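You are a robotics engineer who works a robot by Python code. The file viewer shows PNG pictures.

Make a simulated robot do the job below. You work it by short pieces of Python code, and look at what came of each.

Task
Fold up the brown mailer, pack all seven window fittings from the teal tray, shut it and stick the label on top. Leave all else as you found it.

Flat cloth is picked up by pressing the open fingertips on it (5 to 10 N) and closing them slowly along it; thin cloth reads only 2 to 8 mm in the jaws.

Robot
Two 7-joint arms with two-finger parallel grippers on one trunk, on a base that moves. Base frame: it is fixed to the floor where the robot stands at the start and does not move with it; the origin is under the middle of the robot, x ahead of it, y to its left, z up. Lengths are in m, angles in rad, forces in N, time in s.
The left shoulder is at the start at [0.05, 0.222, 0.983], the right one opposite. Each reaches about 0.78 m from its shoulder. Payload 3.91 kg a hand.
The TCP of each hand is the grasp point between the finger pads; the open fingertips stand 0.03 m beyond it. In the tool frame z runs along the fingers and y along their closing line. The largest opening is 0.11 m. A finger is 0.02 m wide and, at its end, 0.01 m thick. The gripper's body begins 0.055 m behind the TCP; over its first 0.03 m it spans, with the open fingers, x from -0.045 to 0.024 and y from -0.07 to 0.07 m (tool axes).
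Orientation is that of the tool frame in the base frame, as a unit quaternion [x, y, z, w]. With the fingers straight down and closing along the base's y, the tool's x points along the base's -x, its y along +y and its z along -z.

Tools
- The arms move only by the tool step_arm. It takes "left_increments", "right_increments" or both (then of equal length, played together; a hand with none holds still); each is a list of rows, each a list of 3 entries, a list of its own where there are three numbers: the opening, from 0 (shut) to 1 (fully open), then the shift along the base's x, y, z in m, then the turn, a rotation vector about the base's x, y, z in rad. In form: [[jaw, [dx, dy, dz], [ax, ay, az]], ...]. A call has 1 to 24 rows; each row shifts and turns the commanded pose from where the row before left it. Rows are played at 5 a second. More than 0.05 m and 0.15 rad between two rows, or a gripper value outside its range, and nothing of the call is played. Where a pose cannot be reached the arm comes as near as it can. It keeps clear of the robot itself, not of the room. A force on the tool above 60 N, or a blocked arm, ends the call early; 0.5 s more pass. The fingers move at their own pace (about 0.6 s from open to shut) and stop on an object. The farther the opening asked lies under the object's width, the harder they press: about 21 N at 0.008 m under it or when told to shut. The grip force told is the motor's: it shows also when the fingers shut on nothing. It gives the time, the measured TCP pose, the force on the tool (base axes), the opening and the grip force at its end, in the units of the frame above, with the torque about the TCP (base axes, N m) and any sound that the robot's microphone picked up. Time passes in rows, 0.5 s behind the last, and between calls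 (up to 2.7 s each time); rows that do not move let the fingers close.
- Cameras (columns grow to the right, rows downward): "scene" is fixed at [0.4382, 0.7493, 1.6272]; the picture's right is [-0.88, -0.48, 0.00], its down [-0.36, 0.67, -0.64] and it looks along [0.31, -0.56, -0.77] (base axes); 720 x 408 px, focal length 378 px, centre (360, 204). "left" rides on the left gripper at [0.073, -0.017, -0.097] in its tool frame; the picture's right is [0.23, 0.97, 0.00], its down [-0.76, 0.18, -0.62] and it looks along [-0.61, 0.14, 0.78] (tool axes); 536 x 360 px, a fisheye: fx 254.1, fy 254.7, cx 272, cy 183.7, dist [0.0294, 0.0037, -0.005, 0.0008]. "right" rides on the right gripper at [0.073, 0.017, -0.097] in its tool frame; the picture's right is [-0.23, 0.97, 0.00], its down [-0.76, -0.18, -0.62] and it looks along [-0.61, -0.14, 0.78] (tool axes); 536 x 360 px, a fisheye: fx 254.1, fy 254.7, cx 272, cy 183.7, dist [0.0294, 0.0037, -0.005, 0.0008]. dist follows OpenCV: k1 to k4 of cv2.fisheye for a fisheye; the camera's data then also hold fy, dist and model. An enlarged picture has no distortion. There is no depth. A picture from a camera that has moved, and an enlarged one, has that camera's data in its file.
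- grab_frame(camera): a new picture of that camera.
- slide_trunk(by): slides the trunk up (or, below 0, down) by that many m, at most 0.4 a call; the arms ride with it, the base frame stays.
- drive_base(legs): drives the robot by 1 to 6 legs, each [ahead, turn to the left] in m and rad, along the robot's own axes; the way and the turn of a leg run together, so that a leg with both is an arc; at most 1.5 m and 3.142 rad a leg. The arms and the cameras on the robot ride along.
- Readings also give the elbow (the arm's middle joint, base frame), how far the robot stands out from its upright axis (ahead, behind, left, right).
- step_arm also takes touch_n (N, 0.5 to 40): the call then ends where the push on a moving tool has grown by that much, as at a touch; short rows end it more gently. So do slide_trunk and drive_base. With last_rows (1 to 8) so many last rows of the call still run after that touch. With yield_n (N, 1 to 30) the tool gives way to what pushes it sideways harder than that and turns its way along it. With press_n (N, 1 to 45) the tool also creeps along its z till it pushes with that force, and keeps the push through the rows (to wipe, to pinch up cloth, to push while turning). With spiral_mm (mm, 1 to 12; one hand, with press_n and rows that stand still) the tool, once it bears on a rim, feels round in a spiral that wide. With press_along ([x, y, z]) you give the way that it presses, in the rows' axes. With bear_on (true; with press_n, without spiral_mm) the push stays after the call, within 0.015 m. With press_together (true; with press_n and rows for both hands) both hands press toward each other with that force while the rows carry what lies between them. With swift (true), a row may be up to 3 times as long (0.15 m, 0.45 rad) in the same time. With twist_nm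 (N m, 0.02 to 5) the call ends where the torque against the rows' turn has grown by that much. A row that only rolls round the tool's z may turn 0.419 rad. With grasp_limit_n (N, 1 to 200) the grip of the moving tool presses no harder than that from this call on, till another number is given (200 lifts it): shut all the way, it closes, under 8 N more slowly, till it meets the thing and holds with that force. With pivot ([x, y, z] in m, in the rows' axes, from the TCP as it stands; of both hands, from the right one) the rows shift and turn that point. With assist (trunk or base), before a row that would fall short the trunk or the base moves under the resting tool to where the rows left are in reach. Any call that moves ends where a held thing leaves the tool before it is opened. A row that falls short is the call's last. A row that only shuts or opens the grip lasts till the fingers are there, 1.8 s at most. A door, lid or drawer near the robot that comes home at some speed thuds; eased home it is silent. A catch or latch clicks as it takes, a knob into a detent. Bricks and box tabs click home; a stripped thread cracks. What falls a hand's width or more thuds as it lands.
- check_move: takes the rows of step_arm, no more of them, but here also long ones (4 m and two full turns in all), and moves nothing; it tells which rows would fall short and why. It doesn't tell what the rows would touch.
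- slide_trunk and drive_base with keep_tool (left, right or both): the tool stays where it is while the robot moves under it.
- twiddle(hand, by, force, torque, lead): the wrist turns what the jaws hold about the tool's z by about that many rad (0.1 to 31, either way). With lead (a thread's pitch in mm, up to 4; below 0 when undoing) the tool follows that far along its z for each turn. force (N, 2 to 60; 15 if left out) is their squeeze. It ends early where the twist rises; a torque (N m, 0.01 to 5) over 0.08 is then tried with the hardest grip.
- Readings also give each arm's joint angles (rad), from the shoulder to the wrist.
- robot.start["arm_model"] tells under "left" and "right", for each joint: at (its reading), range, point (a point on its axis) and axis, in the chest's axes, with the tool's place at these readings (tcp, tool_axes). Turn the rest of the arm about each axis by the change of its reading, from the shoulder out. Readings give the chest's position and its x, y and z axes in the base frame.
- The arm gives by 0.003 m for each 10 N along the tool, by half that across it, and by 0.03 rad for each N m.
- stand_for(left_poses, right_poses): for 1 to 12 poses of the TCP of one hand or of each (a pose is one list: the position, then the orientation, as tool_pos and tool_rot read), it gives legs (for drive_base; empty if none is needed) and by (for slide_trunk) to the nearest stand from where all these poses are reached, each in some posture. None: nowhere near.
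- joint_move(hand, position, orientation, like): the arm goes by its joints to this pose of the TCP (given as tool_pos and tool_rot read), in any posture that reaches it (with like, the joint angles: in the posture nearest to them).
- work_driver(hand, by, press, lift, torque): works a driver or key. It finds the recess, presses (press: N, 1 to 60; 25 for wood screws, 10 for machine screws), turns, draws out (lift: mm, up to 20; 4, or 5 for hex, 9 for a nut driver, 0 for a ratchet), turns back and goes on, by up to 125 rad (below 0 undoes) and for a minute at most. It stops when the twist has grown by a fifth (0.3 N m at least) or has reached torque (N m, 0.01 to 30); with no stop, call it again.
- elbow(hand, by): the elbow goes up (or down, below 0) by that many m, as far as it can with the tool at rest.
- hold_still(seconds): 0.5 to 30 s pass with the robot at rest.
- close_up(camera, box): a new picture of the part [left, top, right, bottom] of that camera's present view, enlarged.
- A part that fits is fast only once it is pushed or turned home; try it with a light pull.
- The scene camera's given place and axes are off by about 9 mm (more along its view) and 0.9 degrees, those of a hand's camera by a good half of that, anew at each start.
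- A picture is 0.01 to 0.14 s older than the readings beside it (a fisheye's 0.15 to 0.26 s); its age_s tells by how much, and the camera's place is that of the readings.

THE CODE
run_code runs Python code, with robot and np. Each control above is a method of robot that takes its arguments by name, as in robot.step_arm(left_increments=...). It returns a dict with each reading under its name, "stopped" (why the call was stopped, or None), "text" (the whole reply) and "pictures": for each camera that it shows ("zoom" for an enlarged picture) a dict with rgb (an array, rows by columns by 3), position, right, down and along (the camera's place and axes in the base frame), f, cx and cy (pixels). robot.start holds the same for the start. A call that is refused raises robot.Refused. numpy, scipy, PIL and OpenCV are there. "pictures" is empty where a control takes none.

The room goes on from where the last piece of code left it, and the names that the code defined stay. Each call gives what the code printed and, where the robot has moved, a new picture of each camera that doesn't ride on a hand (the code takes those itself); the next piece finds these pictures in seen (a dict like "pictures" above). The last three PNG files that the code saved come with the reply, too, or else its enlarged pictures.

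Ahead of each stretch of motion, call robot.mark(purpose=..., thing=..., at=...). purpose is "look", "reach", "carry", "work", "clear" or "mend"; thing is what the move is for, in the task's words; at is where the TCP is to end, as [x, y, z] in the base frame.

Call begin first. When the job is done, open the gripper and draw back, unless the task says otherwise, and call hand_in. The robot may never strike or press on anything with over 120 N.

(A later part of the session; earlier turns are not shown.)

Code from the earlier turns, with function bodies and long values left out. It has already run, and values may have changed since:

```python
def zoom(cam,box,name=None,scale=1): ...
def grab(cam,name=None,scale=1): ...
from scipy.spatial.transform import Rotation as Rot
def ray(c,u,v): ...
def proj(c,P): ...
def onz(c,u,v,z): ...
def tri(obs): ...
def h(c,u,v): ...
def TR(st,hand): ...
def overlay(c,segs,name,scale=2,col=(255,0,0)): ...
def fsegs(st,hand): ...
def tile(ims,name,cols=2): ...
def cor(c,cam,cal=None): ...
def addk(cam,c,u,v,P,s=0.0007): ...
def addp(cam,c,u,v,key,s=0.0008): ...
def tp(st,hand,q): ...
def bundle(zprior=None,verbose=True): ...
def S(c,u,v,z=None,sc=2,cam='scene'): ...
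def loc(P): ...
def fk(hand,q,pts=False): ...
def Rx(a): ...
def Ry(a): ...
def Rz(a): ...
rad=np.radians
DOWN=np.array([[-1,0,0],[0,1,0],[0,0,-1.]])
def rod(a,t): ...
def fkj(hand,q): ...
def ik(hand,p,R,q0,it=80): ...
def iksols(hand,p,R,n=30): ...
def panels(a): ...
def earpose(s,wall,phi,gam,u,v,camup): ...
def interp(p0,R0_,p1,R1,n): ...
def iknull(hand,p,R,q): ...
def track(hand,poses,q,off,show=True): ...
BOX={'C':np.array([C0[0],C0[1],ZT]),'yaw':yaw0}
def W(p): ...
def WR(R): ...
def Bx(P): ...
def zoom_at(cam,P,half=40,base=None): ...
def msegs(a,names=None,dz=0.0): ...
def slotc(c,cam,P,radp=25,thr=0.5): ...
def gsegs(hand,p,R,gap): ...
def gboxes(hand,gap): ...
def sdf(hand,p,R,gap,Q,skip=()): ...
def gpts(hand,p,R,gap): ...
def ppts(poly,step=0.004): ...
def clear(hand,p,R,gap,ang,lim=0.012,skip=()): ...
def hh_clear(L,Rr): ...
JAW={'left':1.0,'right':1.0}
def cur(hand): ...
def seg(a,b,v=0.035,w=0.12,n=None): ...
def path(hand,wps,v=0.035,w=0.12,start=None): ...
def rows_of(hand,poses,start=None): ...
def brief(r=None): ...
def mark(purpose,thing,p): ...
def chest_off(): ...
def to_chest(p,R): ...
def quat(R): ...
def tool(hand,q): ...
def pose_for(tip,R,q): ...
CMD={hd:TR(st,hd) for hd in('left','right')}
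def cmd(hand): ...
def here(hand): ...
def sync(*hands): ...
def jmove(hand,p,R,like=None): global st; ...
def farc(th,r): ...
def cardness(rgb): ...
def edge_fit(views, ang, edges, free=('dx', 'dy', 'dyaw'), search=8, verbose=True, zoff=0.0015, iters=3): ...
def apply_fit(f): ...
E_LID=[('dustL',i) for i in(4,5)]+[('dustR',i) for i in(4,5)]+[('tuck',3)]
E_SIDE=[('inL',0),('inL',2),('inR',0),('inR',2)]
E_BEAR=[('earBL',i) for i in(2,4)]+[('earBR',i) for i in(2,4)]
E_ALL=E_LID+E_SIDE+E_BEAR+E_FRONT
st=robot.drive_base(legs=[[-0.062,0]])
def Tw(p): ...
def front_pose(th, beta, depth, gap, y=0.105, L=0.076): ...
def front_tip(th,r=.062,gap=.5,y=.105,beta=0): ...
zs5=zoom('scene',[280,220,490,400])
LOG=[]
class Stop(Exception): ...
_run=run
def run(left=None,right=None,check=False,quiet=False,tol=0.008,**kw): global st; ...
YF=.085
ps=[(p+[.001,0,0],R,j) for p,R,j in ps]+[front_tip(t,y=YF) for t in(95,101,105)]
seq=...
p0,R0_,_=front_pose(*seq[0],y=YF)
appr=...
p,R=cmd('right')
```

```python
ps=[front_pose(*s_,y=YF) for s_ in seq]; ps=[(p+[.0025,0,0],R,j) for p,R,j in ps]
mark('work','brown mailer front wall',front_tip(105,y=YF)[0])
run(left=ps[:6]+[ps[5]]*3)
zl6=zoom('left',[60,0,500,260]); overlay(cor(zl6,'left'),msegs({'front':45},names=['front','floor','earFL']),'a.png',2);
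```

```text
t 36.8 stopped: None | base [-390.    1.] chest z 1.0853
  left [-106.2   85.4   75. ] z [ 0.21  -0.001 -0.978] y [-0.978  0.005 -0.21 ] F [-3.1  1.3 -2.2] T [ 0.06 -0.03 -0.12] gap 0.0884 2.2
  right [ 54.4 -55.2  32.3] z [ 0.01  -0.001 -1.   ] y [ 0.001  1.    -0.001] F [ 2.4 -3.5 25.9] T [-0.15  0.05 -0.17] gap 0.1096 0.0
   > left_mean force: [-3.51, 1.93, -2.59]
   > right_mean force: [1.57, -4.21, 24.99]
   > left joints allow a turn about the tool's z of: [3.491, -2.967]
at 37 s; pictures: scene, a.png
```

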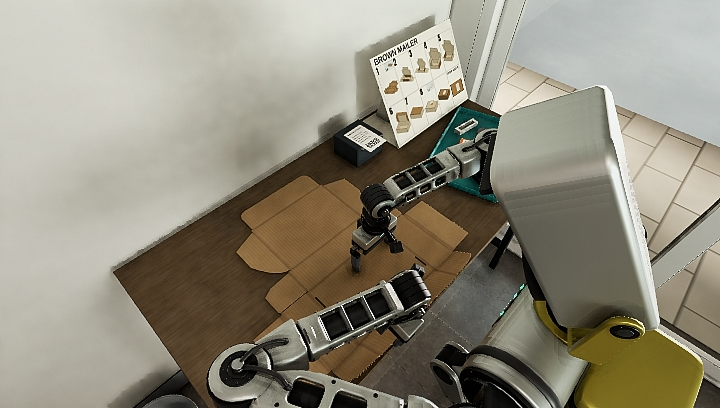

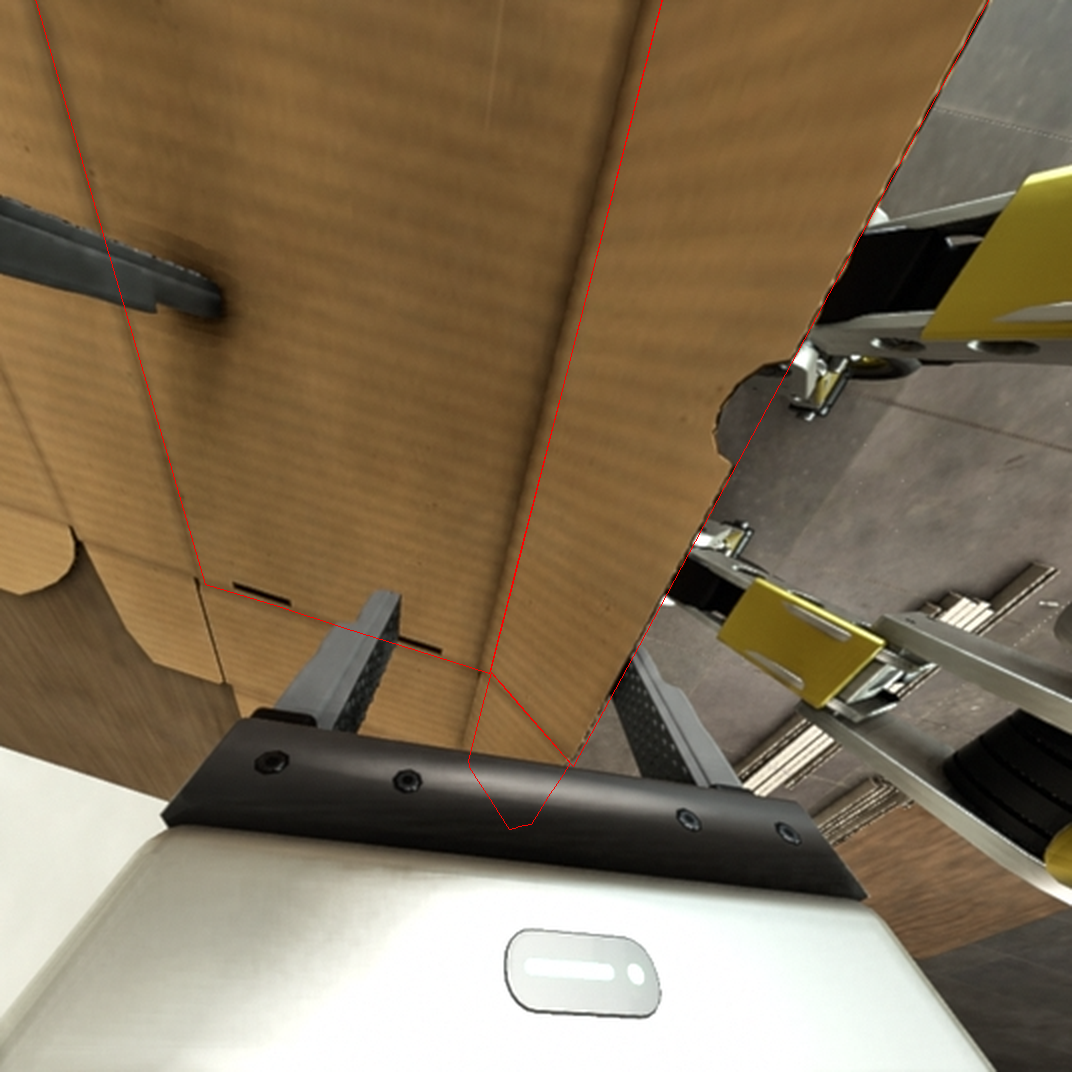

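```python
ps2=[(p+[.003,0,0],R,j) for p,R,j in [front_pose(*s_,y=YF) for s_ in [(55,9,.016,.7),(65,6,.014,.6),(75,3,.012,.5),(85,0,.011,.5)]]+[front_tip(t,r=.065,y=YF) for t in(95,103,110)]]
run(left=ps2+[ps2[-1]]*3)
zl6=zoom('left',[60,0,500,260]); overlay(cor(zl6,'left'),msegs({'front':110},names=['front','floor','earFL']),'a.png',2)
zs5=zoom('scene',[220,150,490,400]); f=edge_fit([(zs5,'scene')],{},E_LID+E_SIDE+E_BEAR); apply_fit(f)
zs5=zoom('scene',[300,220,490,380]); overlay(cor(zs5,'scene'),msegs({'front':110}),'b.png',2);
```

```text
t 38.9 stopped: None | base [-390.    1.] chest z 1.0853
  left [-42.1  85.7  95.4] z [ 0.    -0.003 -1.   ] y [-1.     0.005 -0.   ] F [-3.8  0.7  1.8] T [-0.    0.24 -0.05] gap 0.0559 1.3
  right [ 54.6 -55.1  32.3] z [ 0.012 -0.    -1.   ] y [ 0.001  1.    -0.   ] F [ 3.4 -2.5 25.1] T [-0.21  0.05 -0.2 ] gap 0.1096 0.0
   > left_mean force: [-3.22, 1.15, 2.48]
   > right_mean force: [2.97, -3.76, 25.04]
   > left joints allow a turn about the tool's z of: [2.793, -2.967]
{'dx': 4.64, 'dy': 1.63, 'dyaw': -1.05} n 122 med|r| 0.47
at 39 s; pictures: scene, a.png, b.png
```

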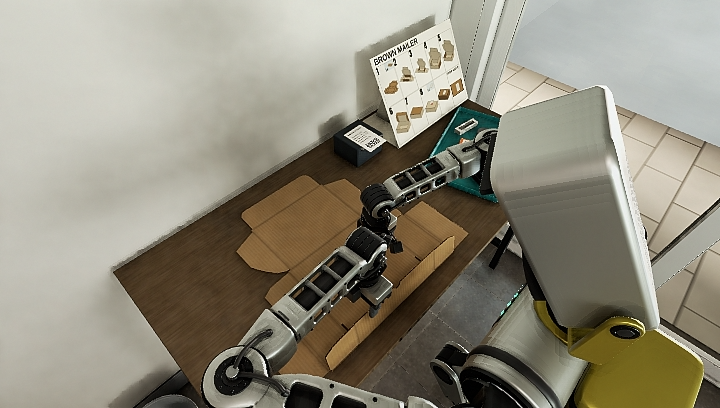

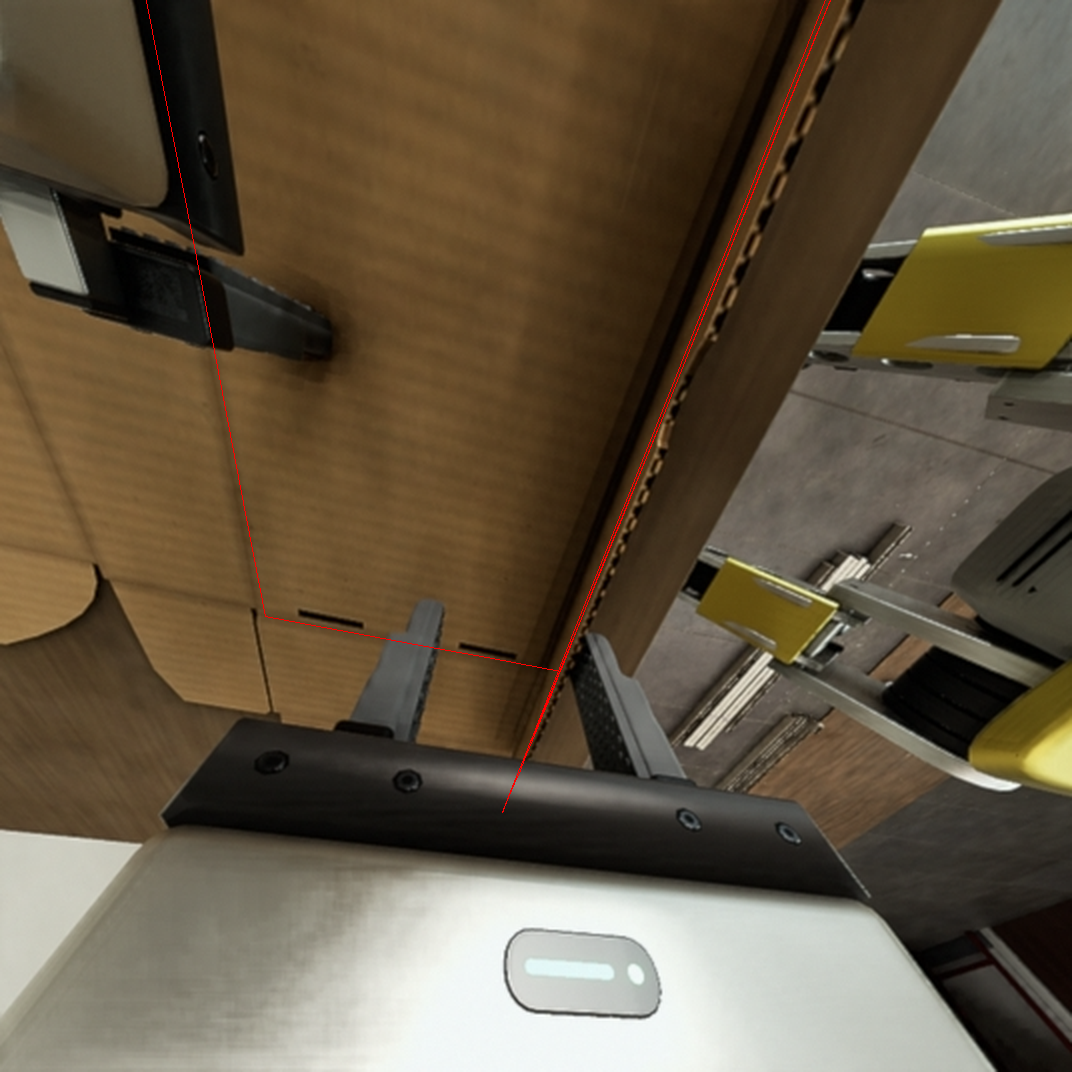

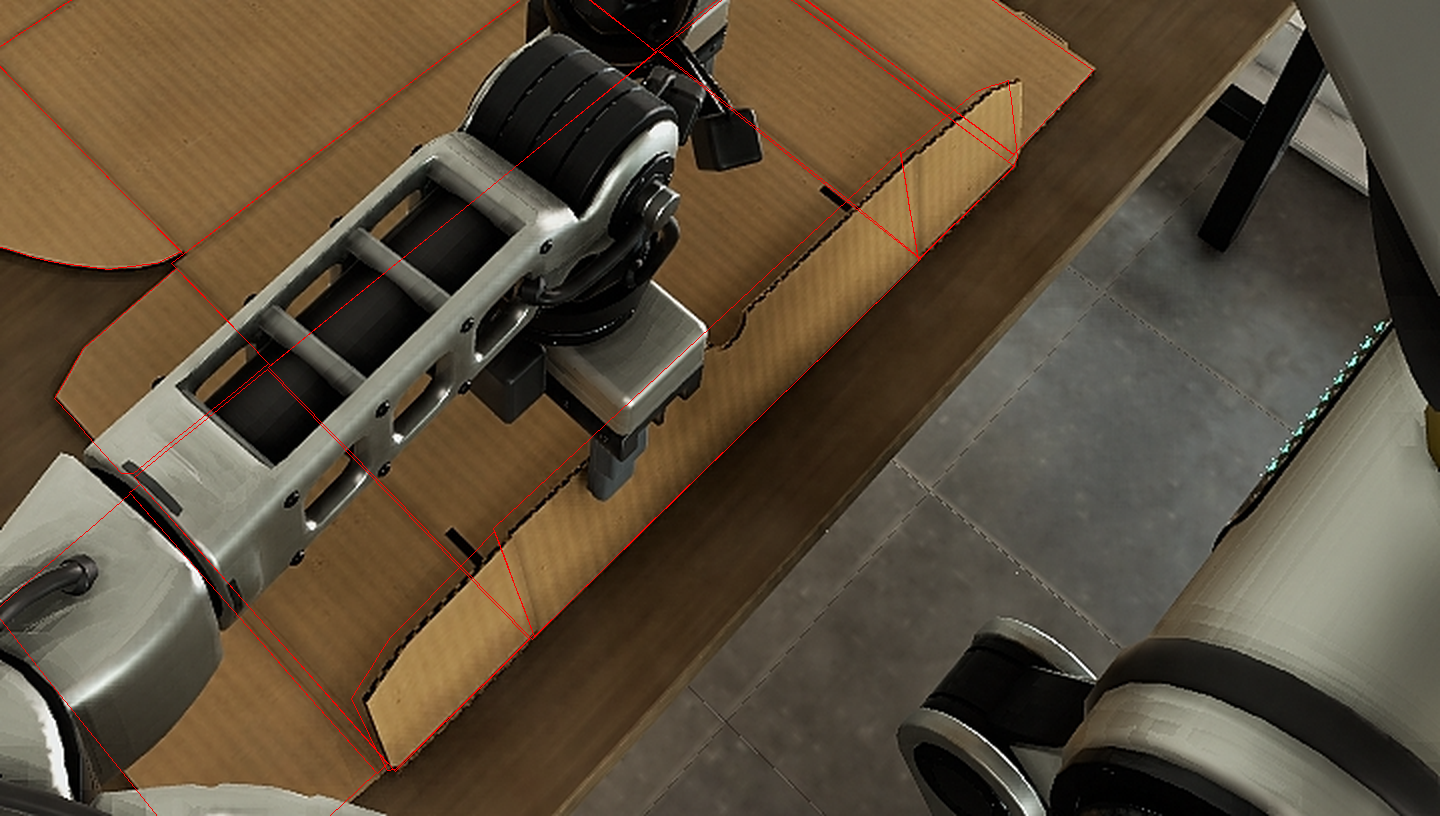

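```python
def ang_fit(c,cam,uv,ang,key,panel,edge,lo=-20,hi=200,sc=2):
    # the angle 'key' at which the pixel lies on that panel edge
    cc=cor(c,cam); best=None
    for a in np.arange(lo,hi,0.25):
        poly=panels({**ang,key:a})[panel]; A_=proj(cc,W(poly[edge])); B_=proj(cc,W(poly[(edge+1)%len(poly)])); q=np.array(uv)/sc
        t=np.clip((q-A_)@(B_-A_)/((B_-A_)@(B_-A_)),0,1); d=np.linalg.norm(A_+t*(B_-A_)-q)
        if best is None or d<best[0]: best=(d,a)
    return best
print(ang_fit(zs5,'scene',(800,253),{},'front','front',1,60,140),ang_fit(zs5,'scene',(520,523),{},'front','front',1,60,140))
b=[front_tip(95,r=.065,y=YF),front_pose(80,0,.012,.5,y=YF),front_pose(68,0,.014,.5,y=YF)]
run(left=b+[b[-1]]*3)
zs5=zoom('scene',[220,150,490,400]); f=edge_fit([(zs5,'scene')],{},E_LID+E_SIDE+E_BEAR); apply_fit(f)
zs5=zoom('scene',[300,220,490,380]); overlay(cor(zs5,'scene'),msegs({'front':80}),'b.png',2);
zl6=zoom('left',[60,0,500,260]); overlay(cor(zl6,'left'),msegs({'front':80},names=['front','floor','earFL']),'a.png',2);
```

```text
(np.float64(0.0858057075501449), np.float64(107.5)) (np.float64(0.15982382272933307), np.float64(105.0))
t 40.4 stopped: None | base [-395.   -8.] chest z 1.0837
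  left [-94.3  83.4  87.7] z [ 0.004 -0.001 -1.   ] y [-1.     0.002 -0.004] F [-1.   1.2  0.3] T [ 0.04  0.03 -0.03] gap 0.0554 0.5
  right [ 51.  -55.8  32.3] z [ 0.01 -0.   -1.  ] y [-0.017  1.    -0.001] F [ 3.3 -3.3 24.9] T [-0.15  0.06 -0.24] gap 0.1096 0.0
   > left_mean force: [-1.23, 1.14, 0.44]
   > right_mean force: [2.05, -3.29, 25.04]
   > left joints allow a turn about the tool's z of: [2.967, -2.967]
{'dx': -0.0, 'dy': -0.26, 'dyaw': 0.02} n 126 med|r| 0.43
at 40 s; pictures: scene, b.png, a.png
```

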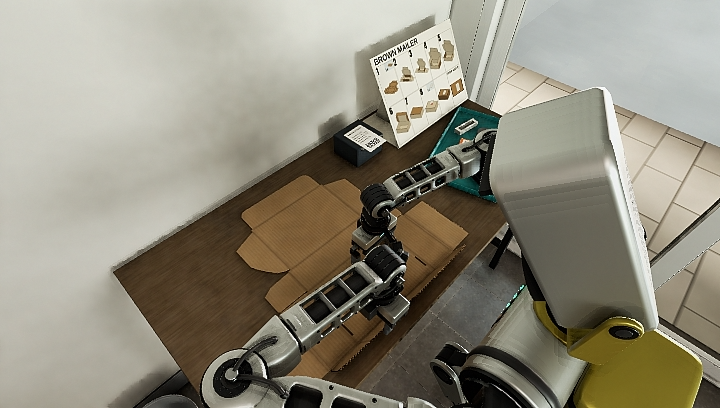

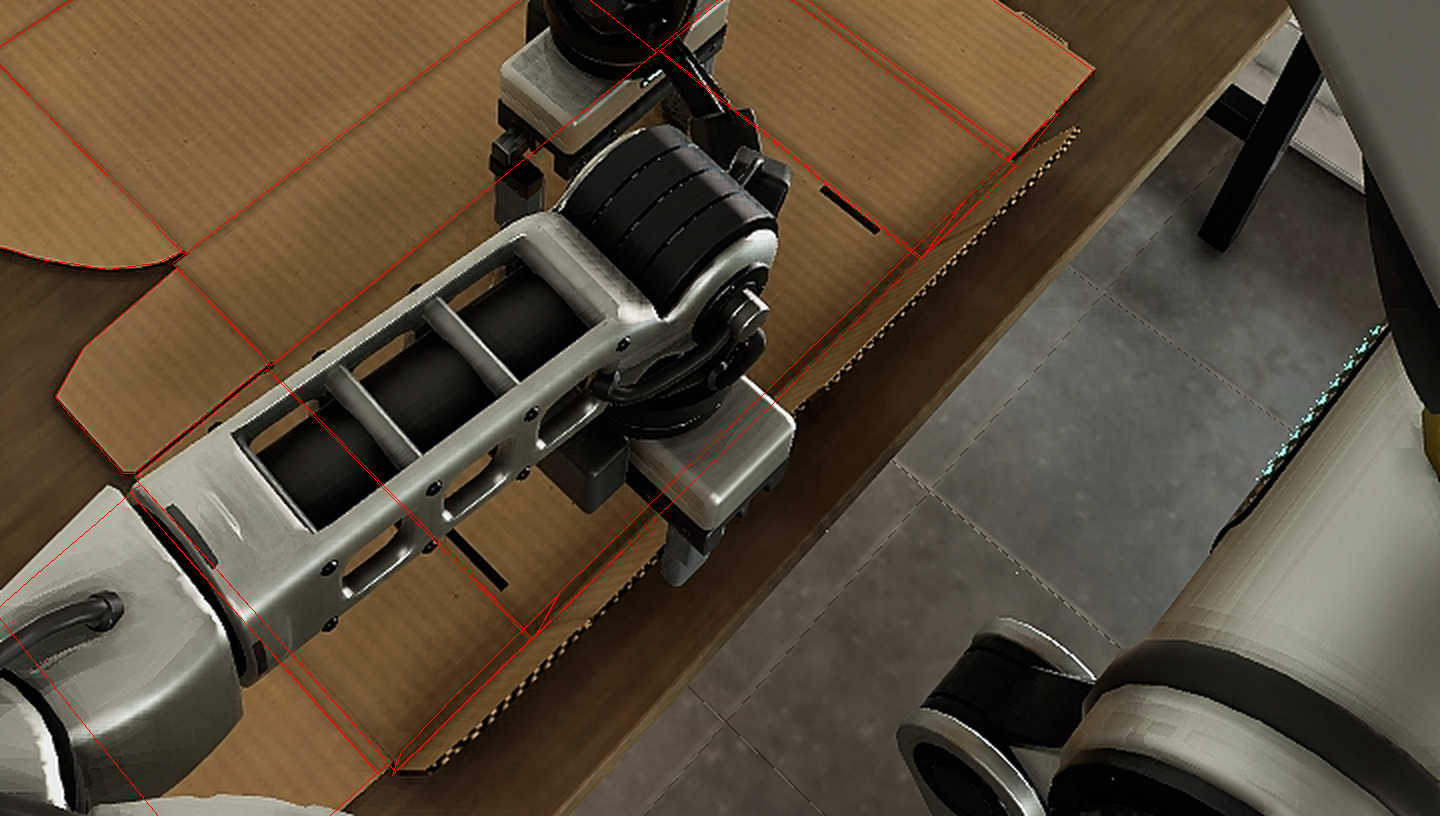

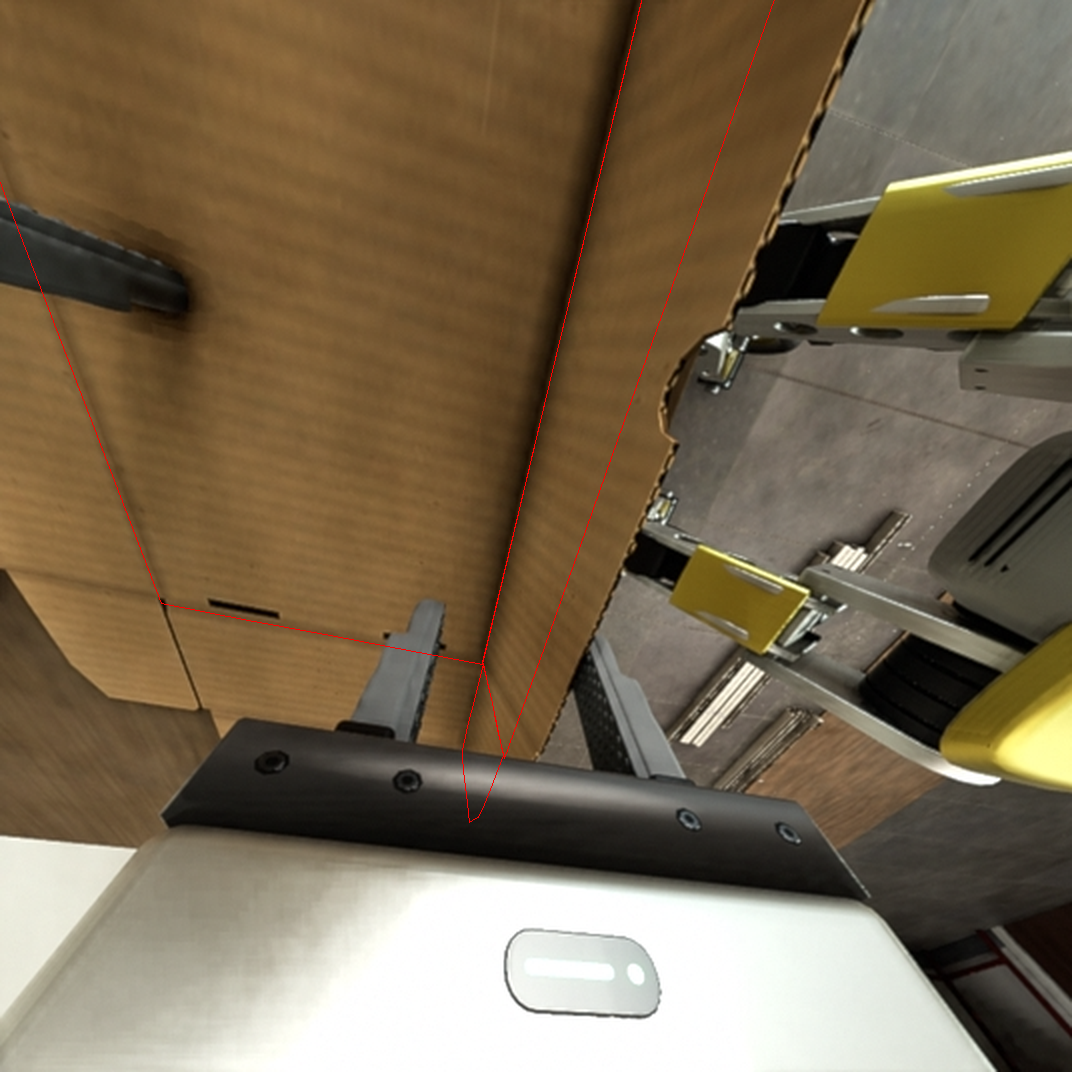

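```python
b=[front_pose(60,0,.016,.55,y=YF),front_pose(52,0,.018,.6,y=YF)]
run(left=b+[b[-1]]*3)
zl6=zoom('left',[60,0,500,260]); overlay(cor(zl6,'left'),msegs({'front':52},names=['front','floor','earFL']),'a.png',2);
zs5=zoom('scene',[300,220,490,380]); overlay(cor(zs5,'scene'),msegs({'front':52}),'b.png',2);
```

```text
t 41.4 stopped: None | base [-395.   -8.] chest z 1.0837
  left [-106.6   83.9   72. ] z [ 0.004 -0.001 -1.   ] y [-1.     0.003 -0.004] F [ 0.   0.3 -0.1] T [-0.01  0.03 -0.04] gap 0.0658 0.1
  right [ 50.9 -55.5  32.3] z [ 0.01 -0.   -1.  ] y [-0.017  1.    -0.001] F [ 2.8 -3.4 24.8] T [-0.17  0.03 -0.19] gap 0.1096 0.1
   > left_mean force: [-0.14, 0.27, 0.25]
   > right_mean force: [1.91, -3.19, 25.14]
   > left joints allow a turn about the tool's z of: [3.142, -2.967]
at 41 s; pictures: scene, a.png, b.png
```

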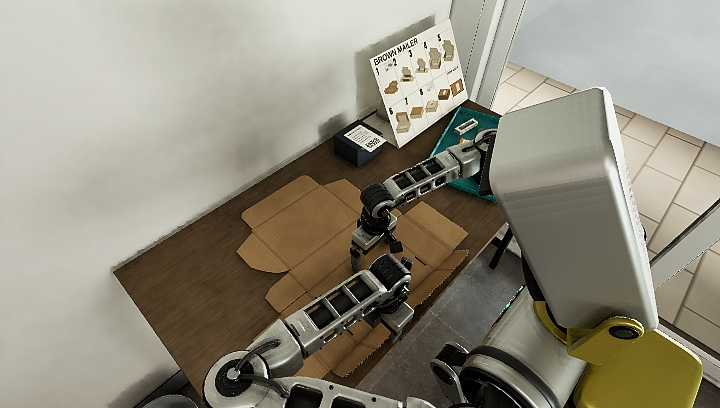

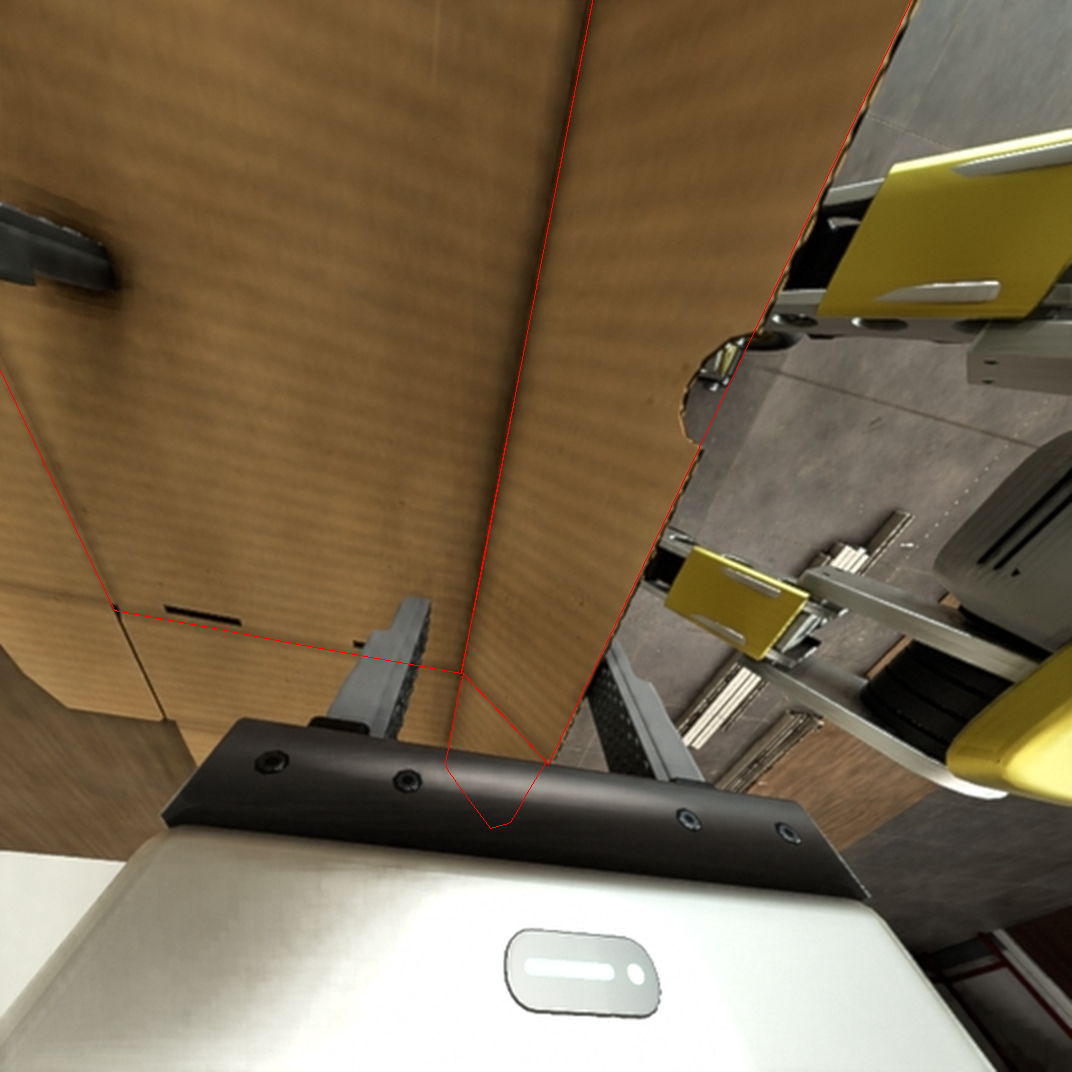

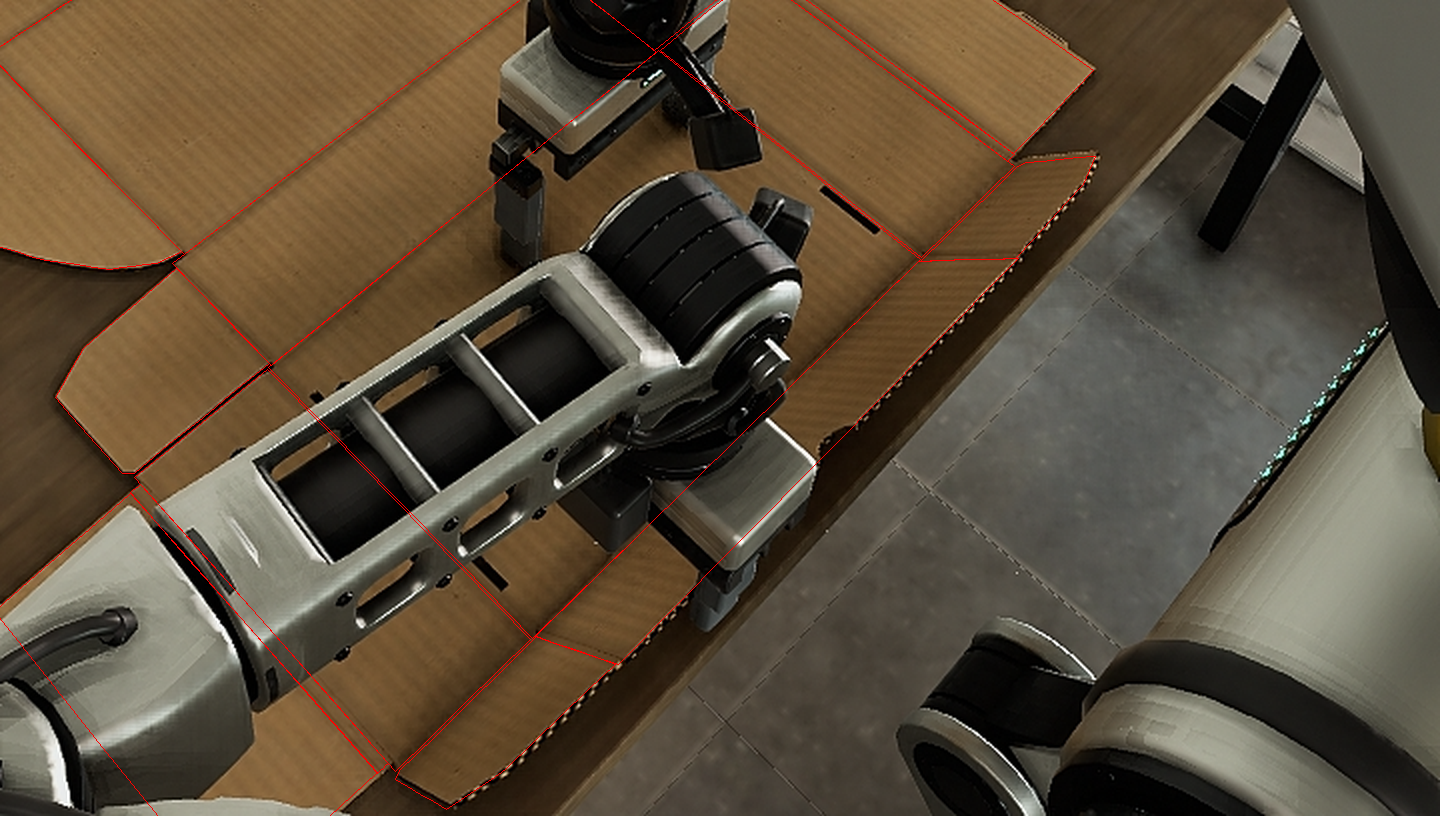

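```python
Y2=.112
ps=[front_pose(51,0,.018,.55,y=Y2)]+[front_pose(t,0,d,.5,y=Y2) for t,d in((65,.014),(80,.012))]+[front_tip(t,r=.065,y=Y2) for t in(95,108,120,131,141,148)]
ps=[(p+[.002,0,0],R,j) for p,R,j in ps]
print([hh_clear((p,R,j*.11),cur('right')+(.11,)) for p,R,j in ps[-4:]],clear('left',ps[-1][0],ps[-1][1],.055,{'front':148}))
mark('work','brown mailer front wall (overfold the crease)',ps[-1][0])
run(left=ps+[ps[-1]]*4)
zs5=zoom('scene',[220,150,490,400]); f=edge_fit([(zs5,'scene')],{},E_LID+E_SIDE+E_BEAR); apply_fit(f)
zs5=zoom('scene',[300,220,490,380]); overlay(cor(zs5,'scene'),msegs({'front':148}),'b.png',2);
zl6=zoom('left',[60,0,500,260]); overlay(cor(zl6,'left'),msegs({'front':148},names=['front','floor','earFL']),'a.png',2);
```

```text
['42mm Lcam-Rwr', '35mm Lcam-Rwr', '31mm Lcam-Rwr', '30mm Lcam-Rwr'] ['front:tip:-1']
t 44.1 stopped: None | base [-395.   -8.] chest z 1.0837
  left [ -8.7 112.4  70.7] z [-0.003 -0.    -1.   ] y [-1.     0.004  0.003] F [-5.   2.1  8.9] T [0.07 0.45 0.  ] gap 0.0567 2.6
  right [ 50.8 -55.2  32.3] z [ 0.012 -0.    -1.   ] y [-0.015  1.    -0.   ] F [ 4.3 -2.5 24.3] T [-0.19  0.03 -0.23] gap 0.1096 0.0
   > left_mean force: [-5.51, 3.36, 10.4]
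   > right_mean force: [3.41, -3.1, 24.61]
   > left joints allow a turn about the tool's z of: [2.618, -3.316]
{'dx': 0.29, 'dy': 0.82, 'dyaw': -0.26} n 125 med|r| 0.45
at 44 s; pictures: scene, b.png, a.png
```

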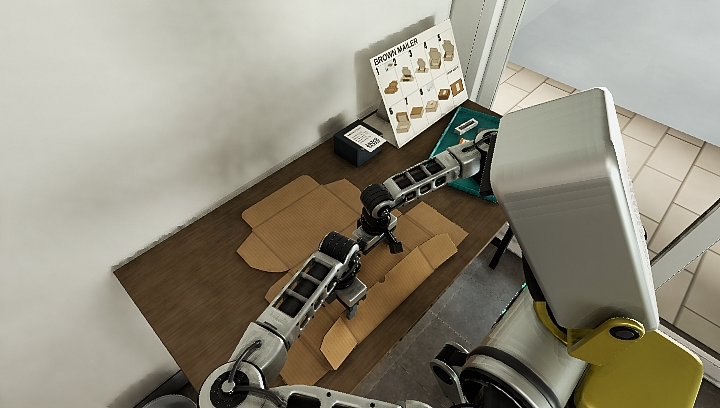

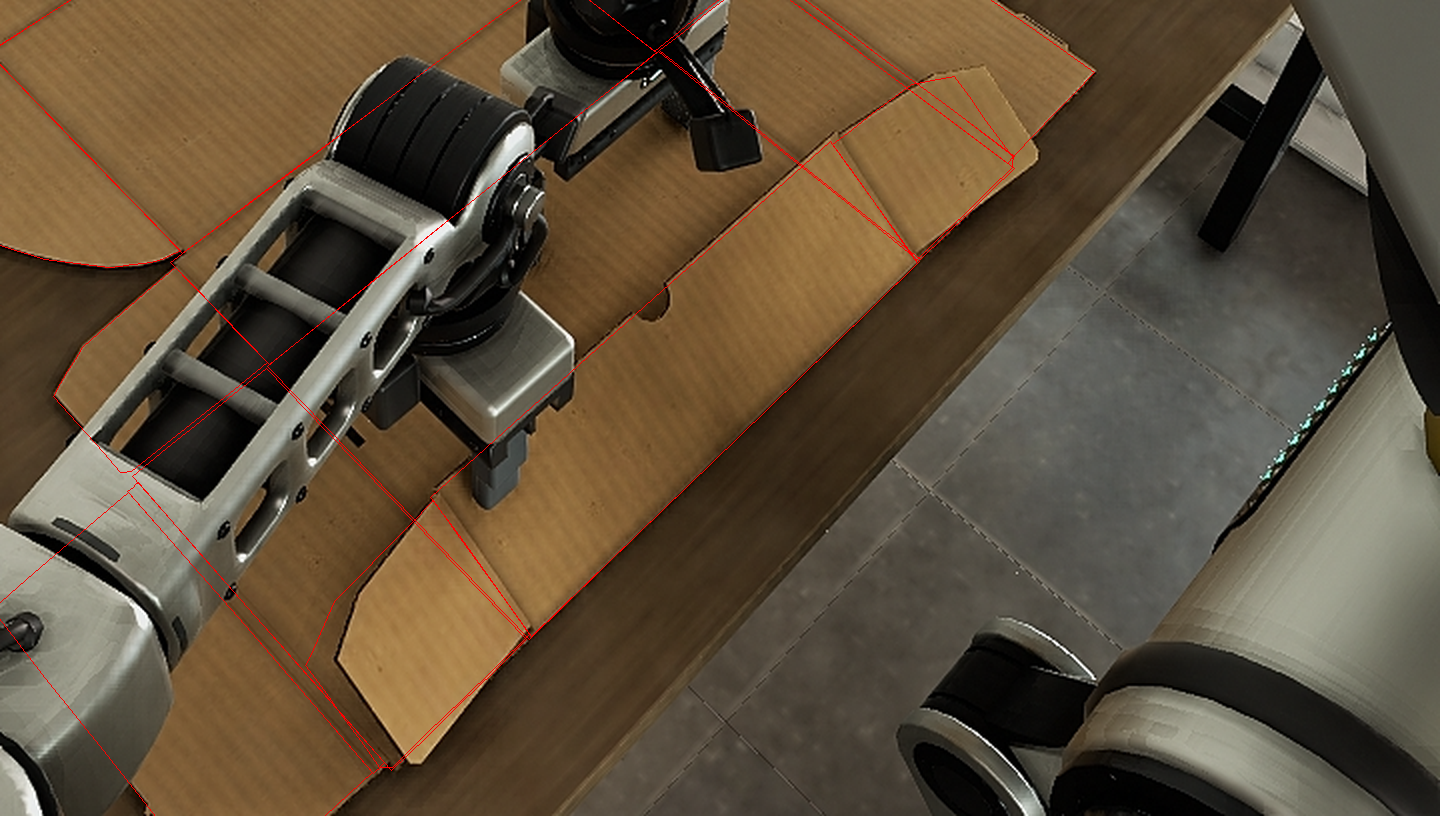

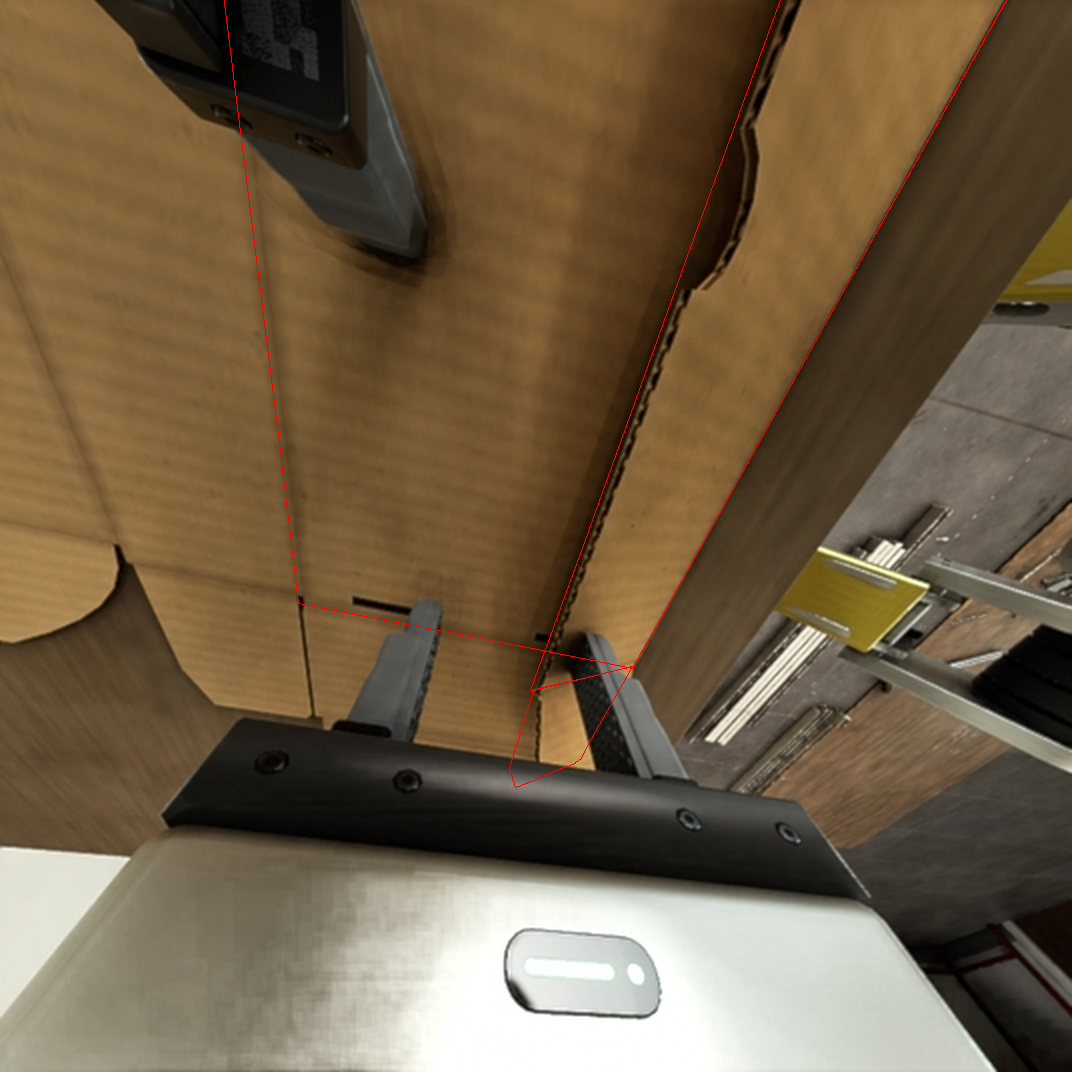

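```python
print(ang_fit(zs5,'scene',(760,201),{},'front','front',1,100,170),ang_fit(zl6,'left',(640,420),{},'front','front',1,100,170))
b=[front_tip(t,r=.065,y=Y2) for t in(135,120,105,92)]+[front_pose(80,0,.012,.5,y=Y2),front_pose(70,0,.013,.5,y=Y2)]
mark('clear','brown mailer front wall',b[-1][0])
run(left=b+[b[-1]]*3)
zs5=zoom('scene',[220,150,490,400]); f=edge_fit([(zs5,'scene')],{},E_LID+E_SIDE+E_BEAR); apply_fit(f)
zs5=zoom('scene',[300,220,490,380]); overlay(cor(zs5,'scene'),msegs({'front':80}),'b.png',2);
zl6=zoom('left',[60,0,500,260]); overlay(cor(zl6,'left'),msegs({'front':80},names=['front','floor','earFL']),'a.png',2);
```

```text
(np.float64(0.011464981895774353), np.float64(152.0)) (np.float64(0.9212999423047609), np.float64(145.5))
t 46.1 stopped: None | base [-395.  -10.] chest z 1.083
  left [-91.8 112.7  89.1] z [ 0.003  0.    -1.   ] y [-1.    -0.002 -0.003] F [-0.6  0.   0.3] T [-0.01  0.01 -0.03] gap 0.0552 0.1
  right [ 50.8 -55.8  32.3] z [ 0.01 -0.   -1.  ] y [-0.019  1.    -0.001] F [ 2.6 -2.6 25.2] T [-0.2   0.08 -0.23] gap 0.1096 0.1
   > left_mean force: [-0.2, 0.47, -0.24]
   > right_mean force: [2.46, -2.63, 25.3]
   > left joints allow a turn about the tool's z of: [2.967, -2.967]
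{'dx': 0.03, 'dy': -0.45, 'dyaw': 0.01} n 146 med|r| 0.44
at 46 s; pictures: scene, b.png, a.png
```

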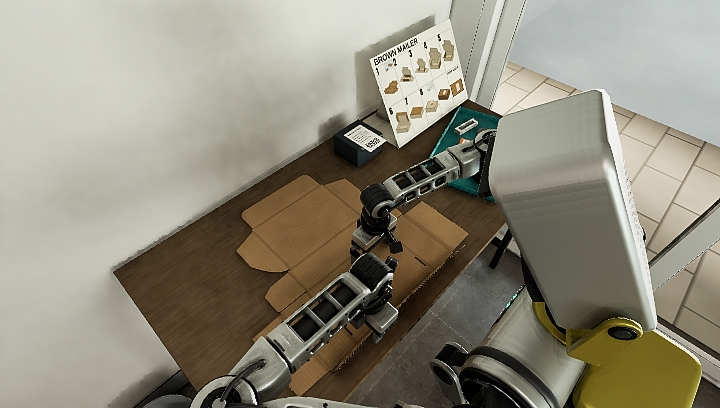

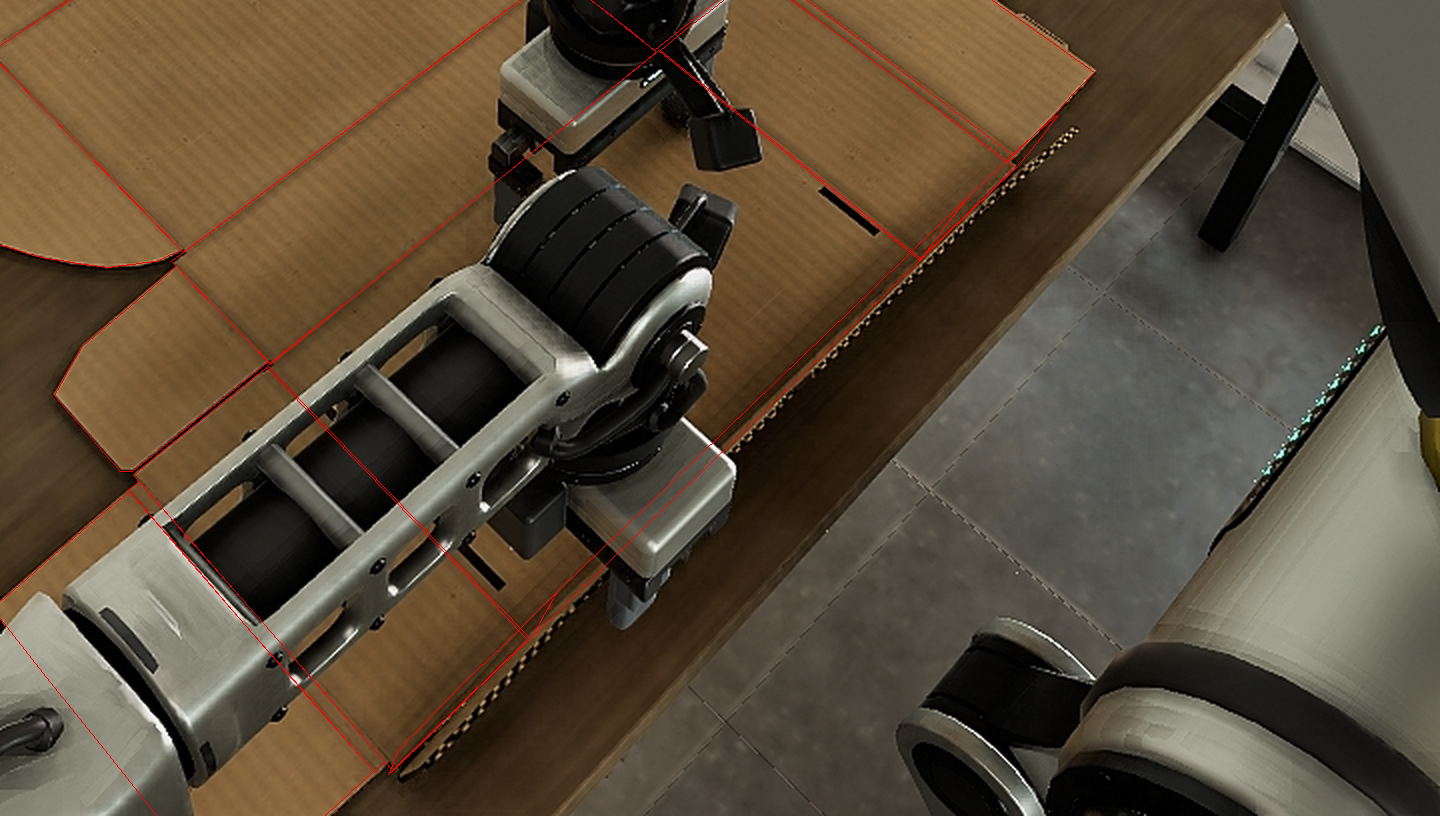

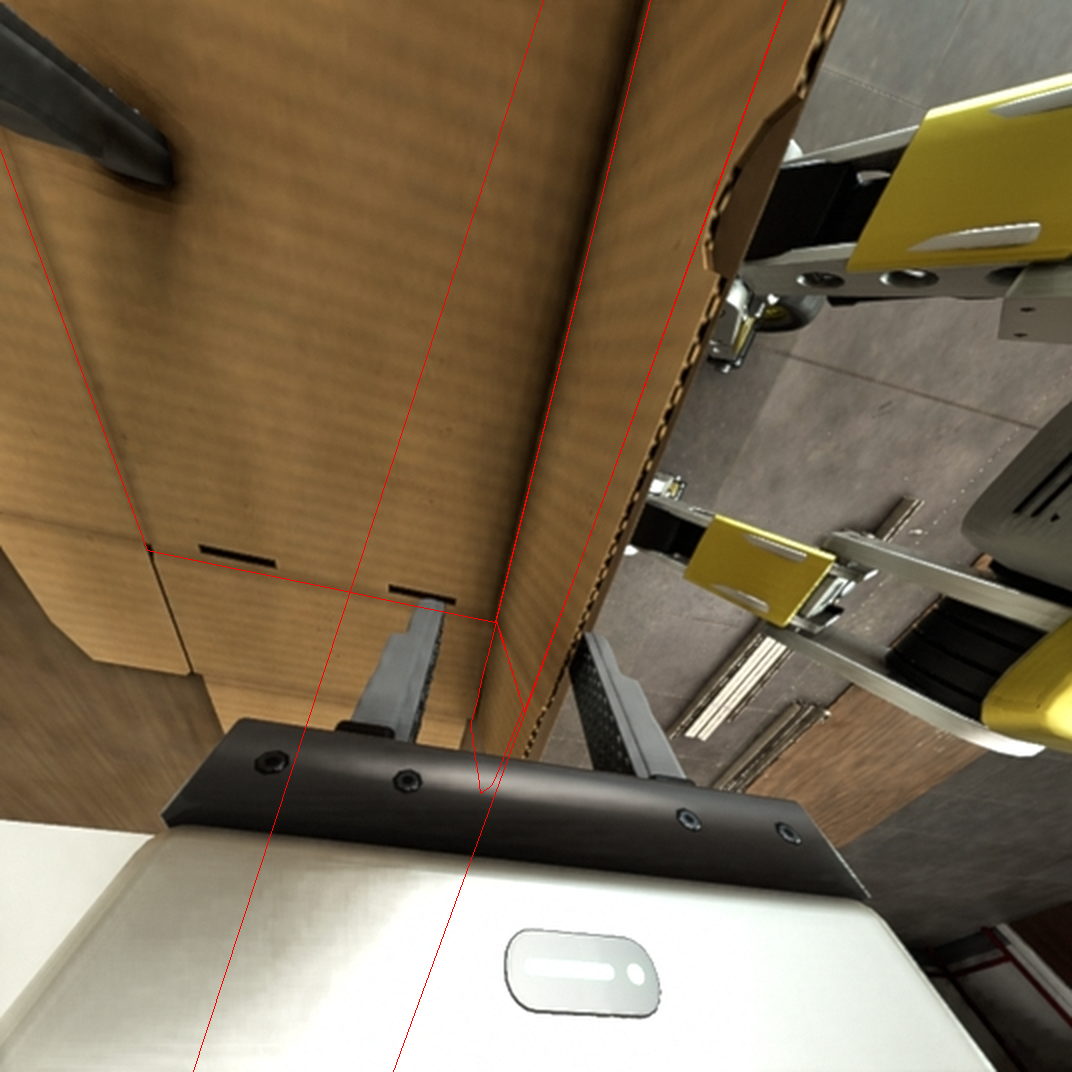

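```python
print(ang_fit(zl6,'left',(660,452),{},'front','front',1,40,120),ang_fit(zs5,'scene',(850,338),{},'front','front',1,40,120))
ps=[front_pose(82,0,.012,.5,y=Y2)]+[front_tip(t,r=.066,y=Y2) for t in(96,110,121,128)]
mark('work','brown mailer front wall (hold the crease bent)',ps[-1][0])
run(left=ps+[ps[-1]]*3)
def meanF(hand): return Rz(-BOX['yaw'])@np.array(st[hand+'_mean force'])
tg=np.array([np.sin(rad(127)),0,np.cos(rad(127))])
print(-meanF('left')@tg)
for k in range(3):
    st=robot.hold_still(seconds=2.0); print(st['time_s'],meanF('left'),-meanF('left')@tg)
```

```text
(np.float64(23.626473422641176), np.float64(55.75)) (np.float64(0.04029642500380245), np.float64(73.5))
t 47.8 stopped: None | base [-395.  -10.] chest z 1.083
  left [-25.4 112.2  85.2] z [ 0.002 -0.001 -1.   ] y [-1.    -0.    -0.002] F [-2.3 -1.5  0.5] T [-0.03  0.14 -0.01] gap 0.0558 0.8
  right [ 50.8 -55.4  32.3] z [ 0.01 -0.   -1.  ] y [-0.019  1.    -0.001] F [ 4.  -2.1 24.9] T [-0.2   0.08 -0.23] gap 0.1096 0.1
   > left_mean force: [-2.31, -0.36, 1.06]
   > right_mean force: [2.76, -2.49, 24.92]
   > left joints allow a turn about the tool's z of: [2.618, -3.142]
2.323708193782204
49.8 [-1.7626 -0.7029  1.37  ] 2.232185453175764
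51.8 [-1.576  -0.8038  1.4   ] 2.1012094595768507
53.8 [-1.5933 -0.8507  1.12  ] 1.946533589105971
at 54 s; pictures: scene
```

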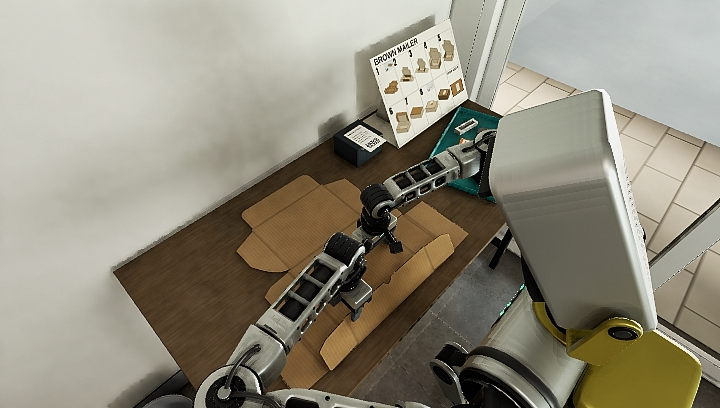

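```python
for k in range(4):
    st=robot.hold_still(seconds=3.0); print(st['time_s'],meanF('left'),-meanF('left')@tg)
```

```text
56.8 [-1.6585 -0.3171  1.28  ] 2.0948875371647966
59.8 [-1.6253 -0.4637  1.25  ] 2.0502570143442735
62.8 [-1.7451 -0.5516  1.04  ] 2.0196136116667733
65.8 [-1.63   -0.4129  1.14  ] 1.9878137869992225
at 66 s; pictures: scene
```

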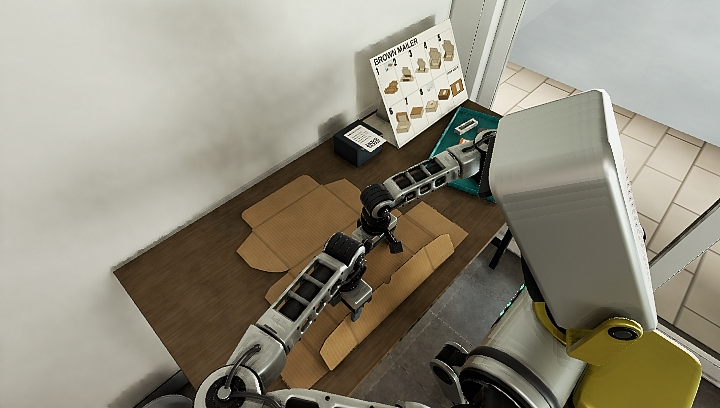

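```python
b=[front_tip(t,r=.066,y=Y2) for t in(116,102,90)]+[front_pose(79,0,.011,.5,y=Y2),front_pose(72,0,.008,.5,y=Y2)]
Rv={'left':Rz(np.pi/2)@DOWN,'right':Rz(-np.pi/2)@DOWN}
b+=[(b[-1][0]+[-.002,.012,.020],Rv['left'],.5)]
mark('clear','brown mailer front wall',b[-1][0])
run(left=b)
zs5=zoom('scene',[220,150,490,400]); f=edge_fit([(zs5,'scene')],{},E_LID+E_SIDE+E_BEAR); apply_fit(f)
zs5=zoom('scene',[300,220,490,380]); overlay(cor(zs5,'scene'),msegs({'front':76}),'b.png',2);
zl6=zoom('left',[140,60,420,260]); overlay(cor(zl6,'left'),msegs({'front':76},names=['front','floor','earFL']),'a.png',2);
```

```text
t 68.1 stopped: None | base [-395.  -10.] chest z 1.0875
  left [-90.5 125.4 115.9] z [ 0.003  0.    -1.   ] y [-1.    -0.    -0.003] F [ 0.  -0.1 -0.2] T [0.02 0.01 0.02] gap 0.055 0.0
  right [ 50.8 -55.4  32.3] z [ 0.01 -0.   -1.  ] y [-0.019  1.    -0.001] F [ 3.6 -2.  24.3] T [-0.15  0.06 -0.23] gap 0.1096 0.0
   > left joints allow a turn about the tool's z of: [2.793, -2.967]
{'dx': -0.01, 'dy': 0.04, 'dyaw': -0.01} n 144 med|r| 0.44
at 68 s; pictures: scene, b.png, a.png
```

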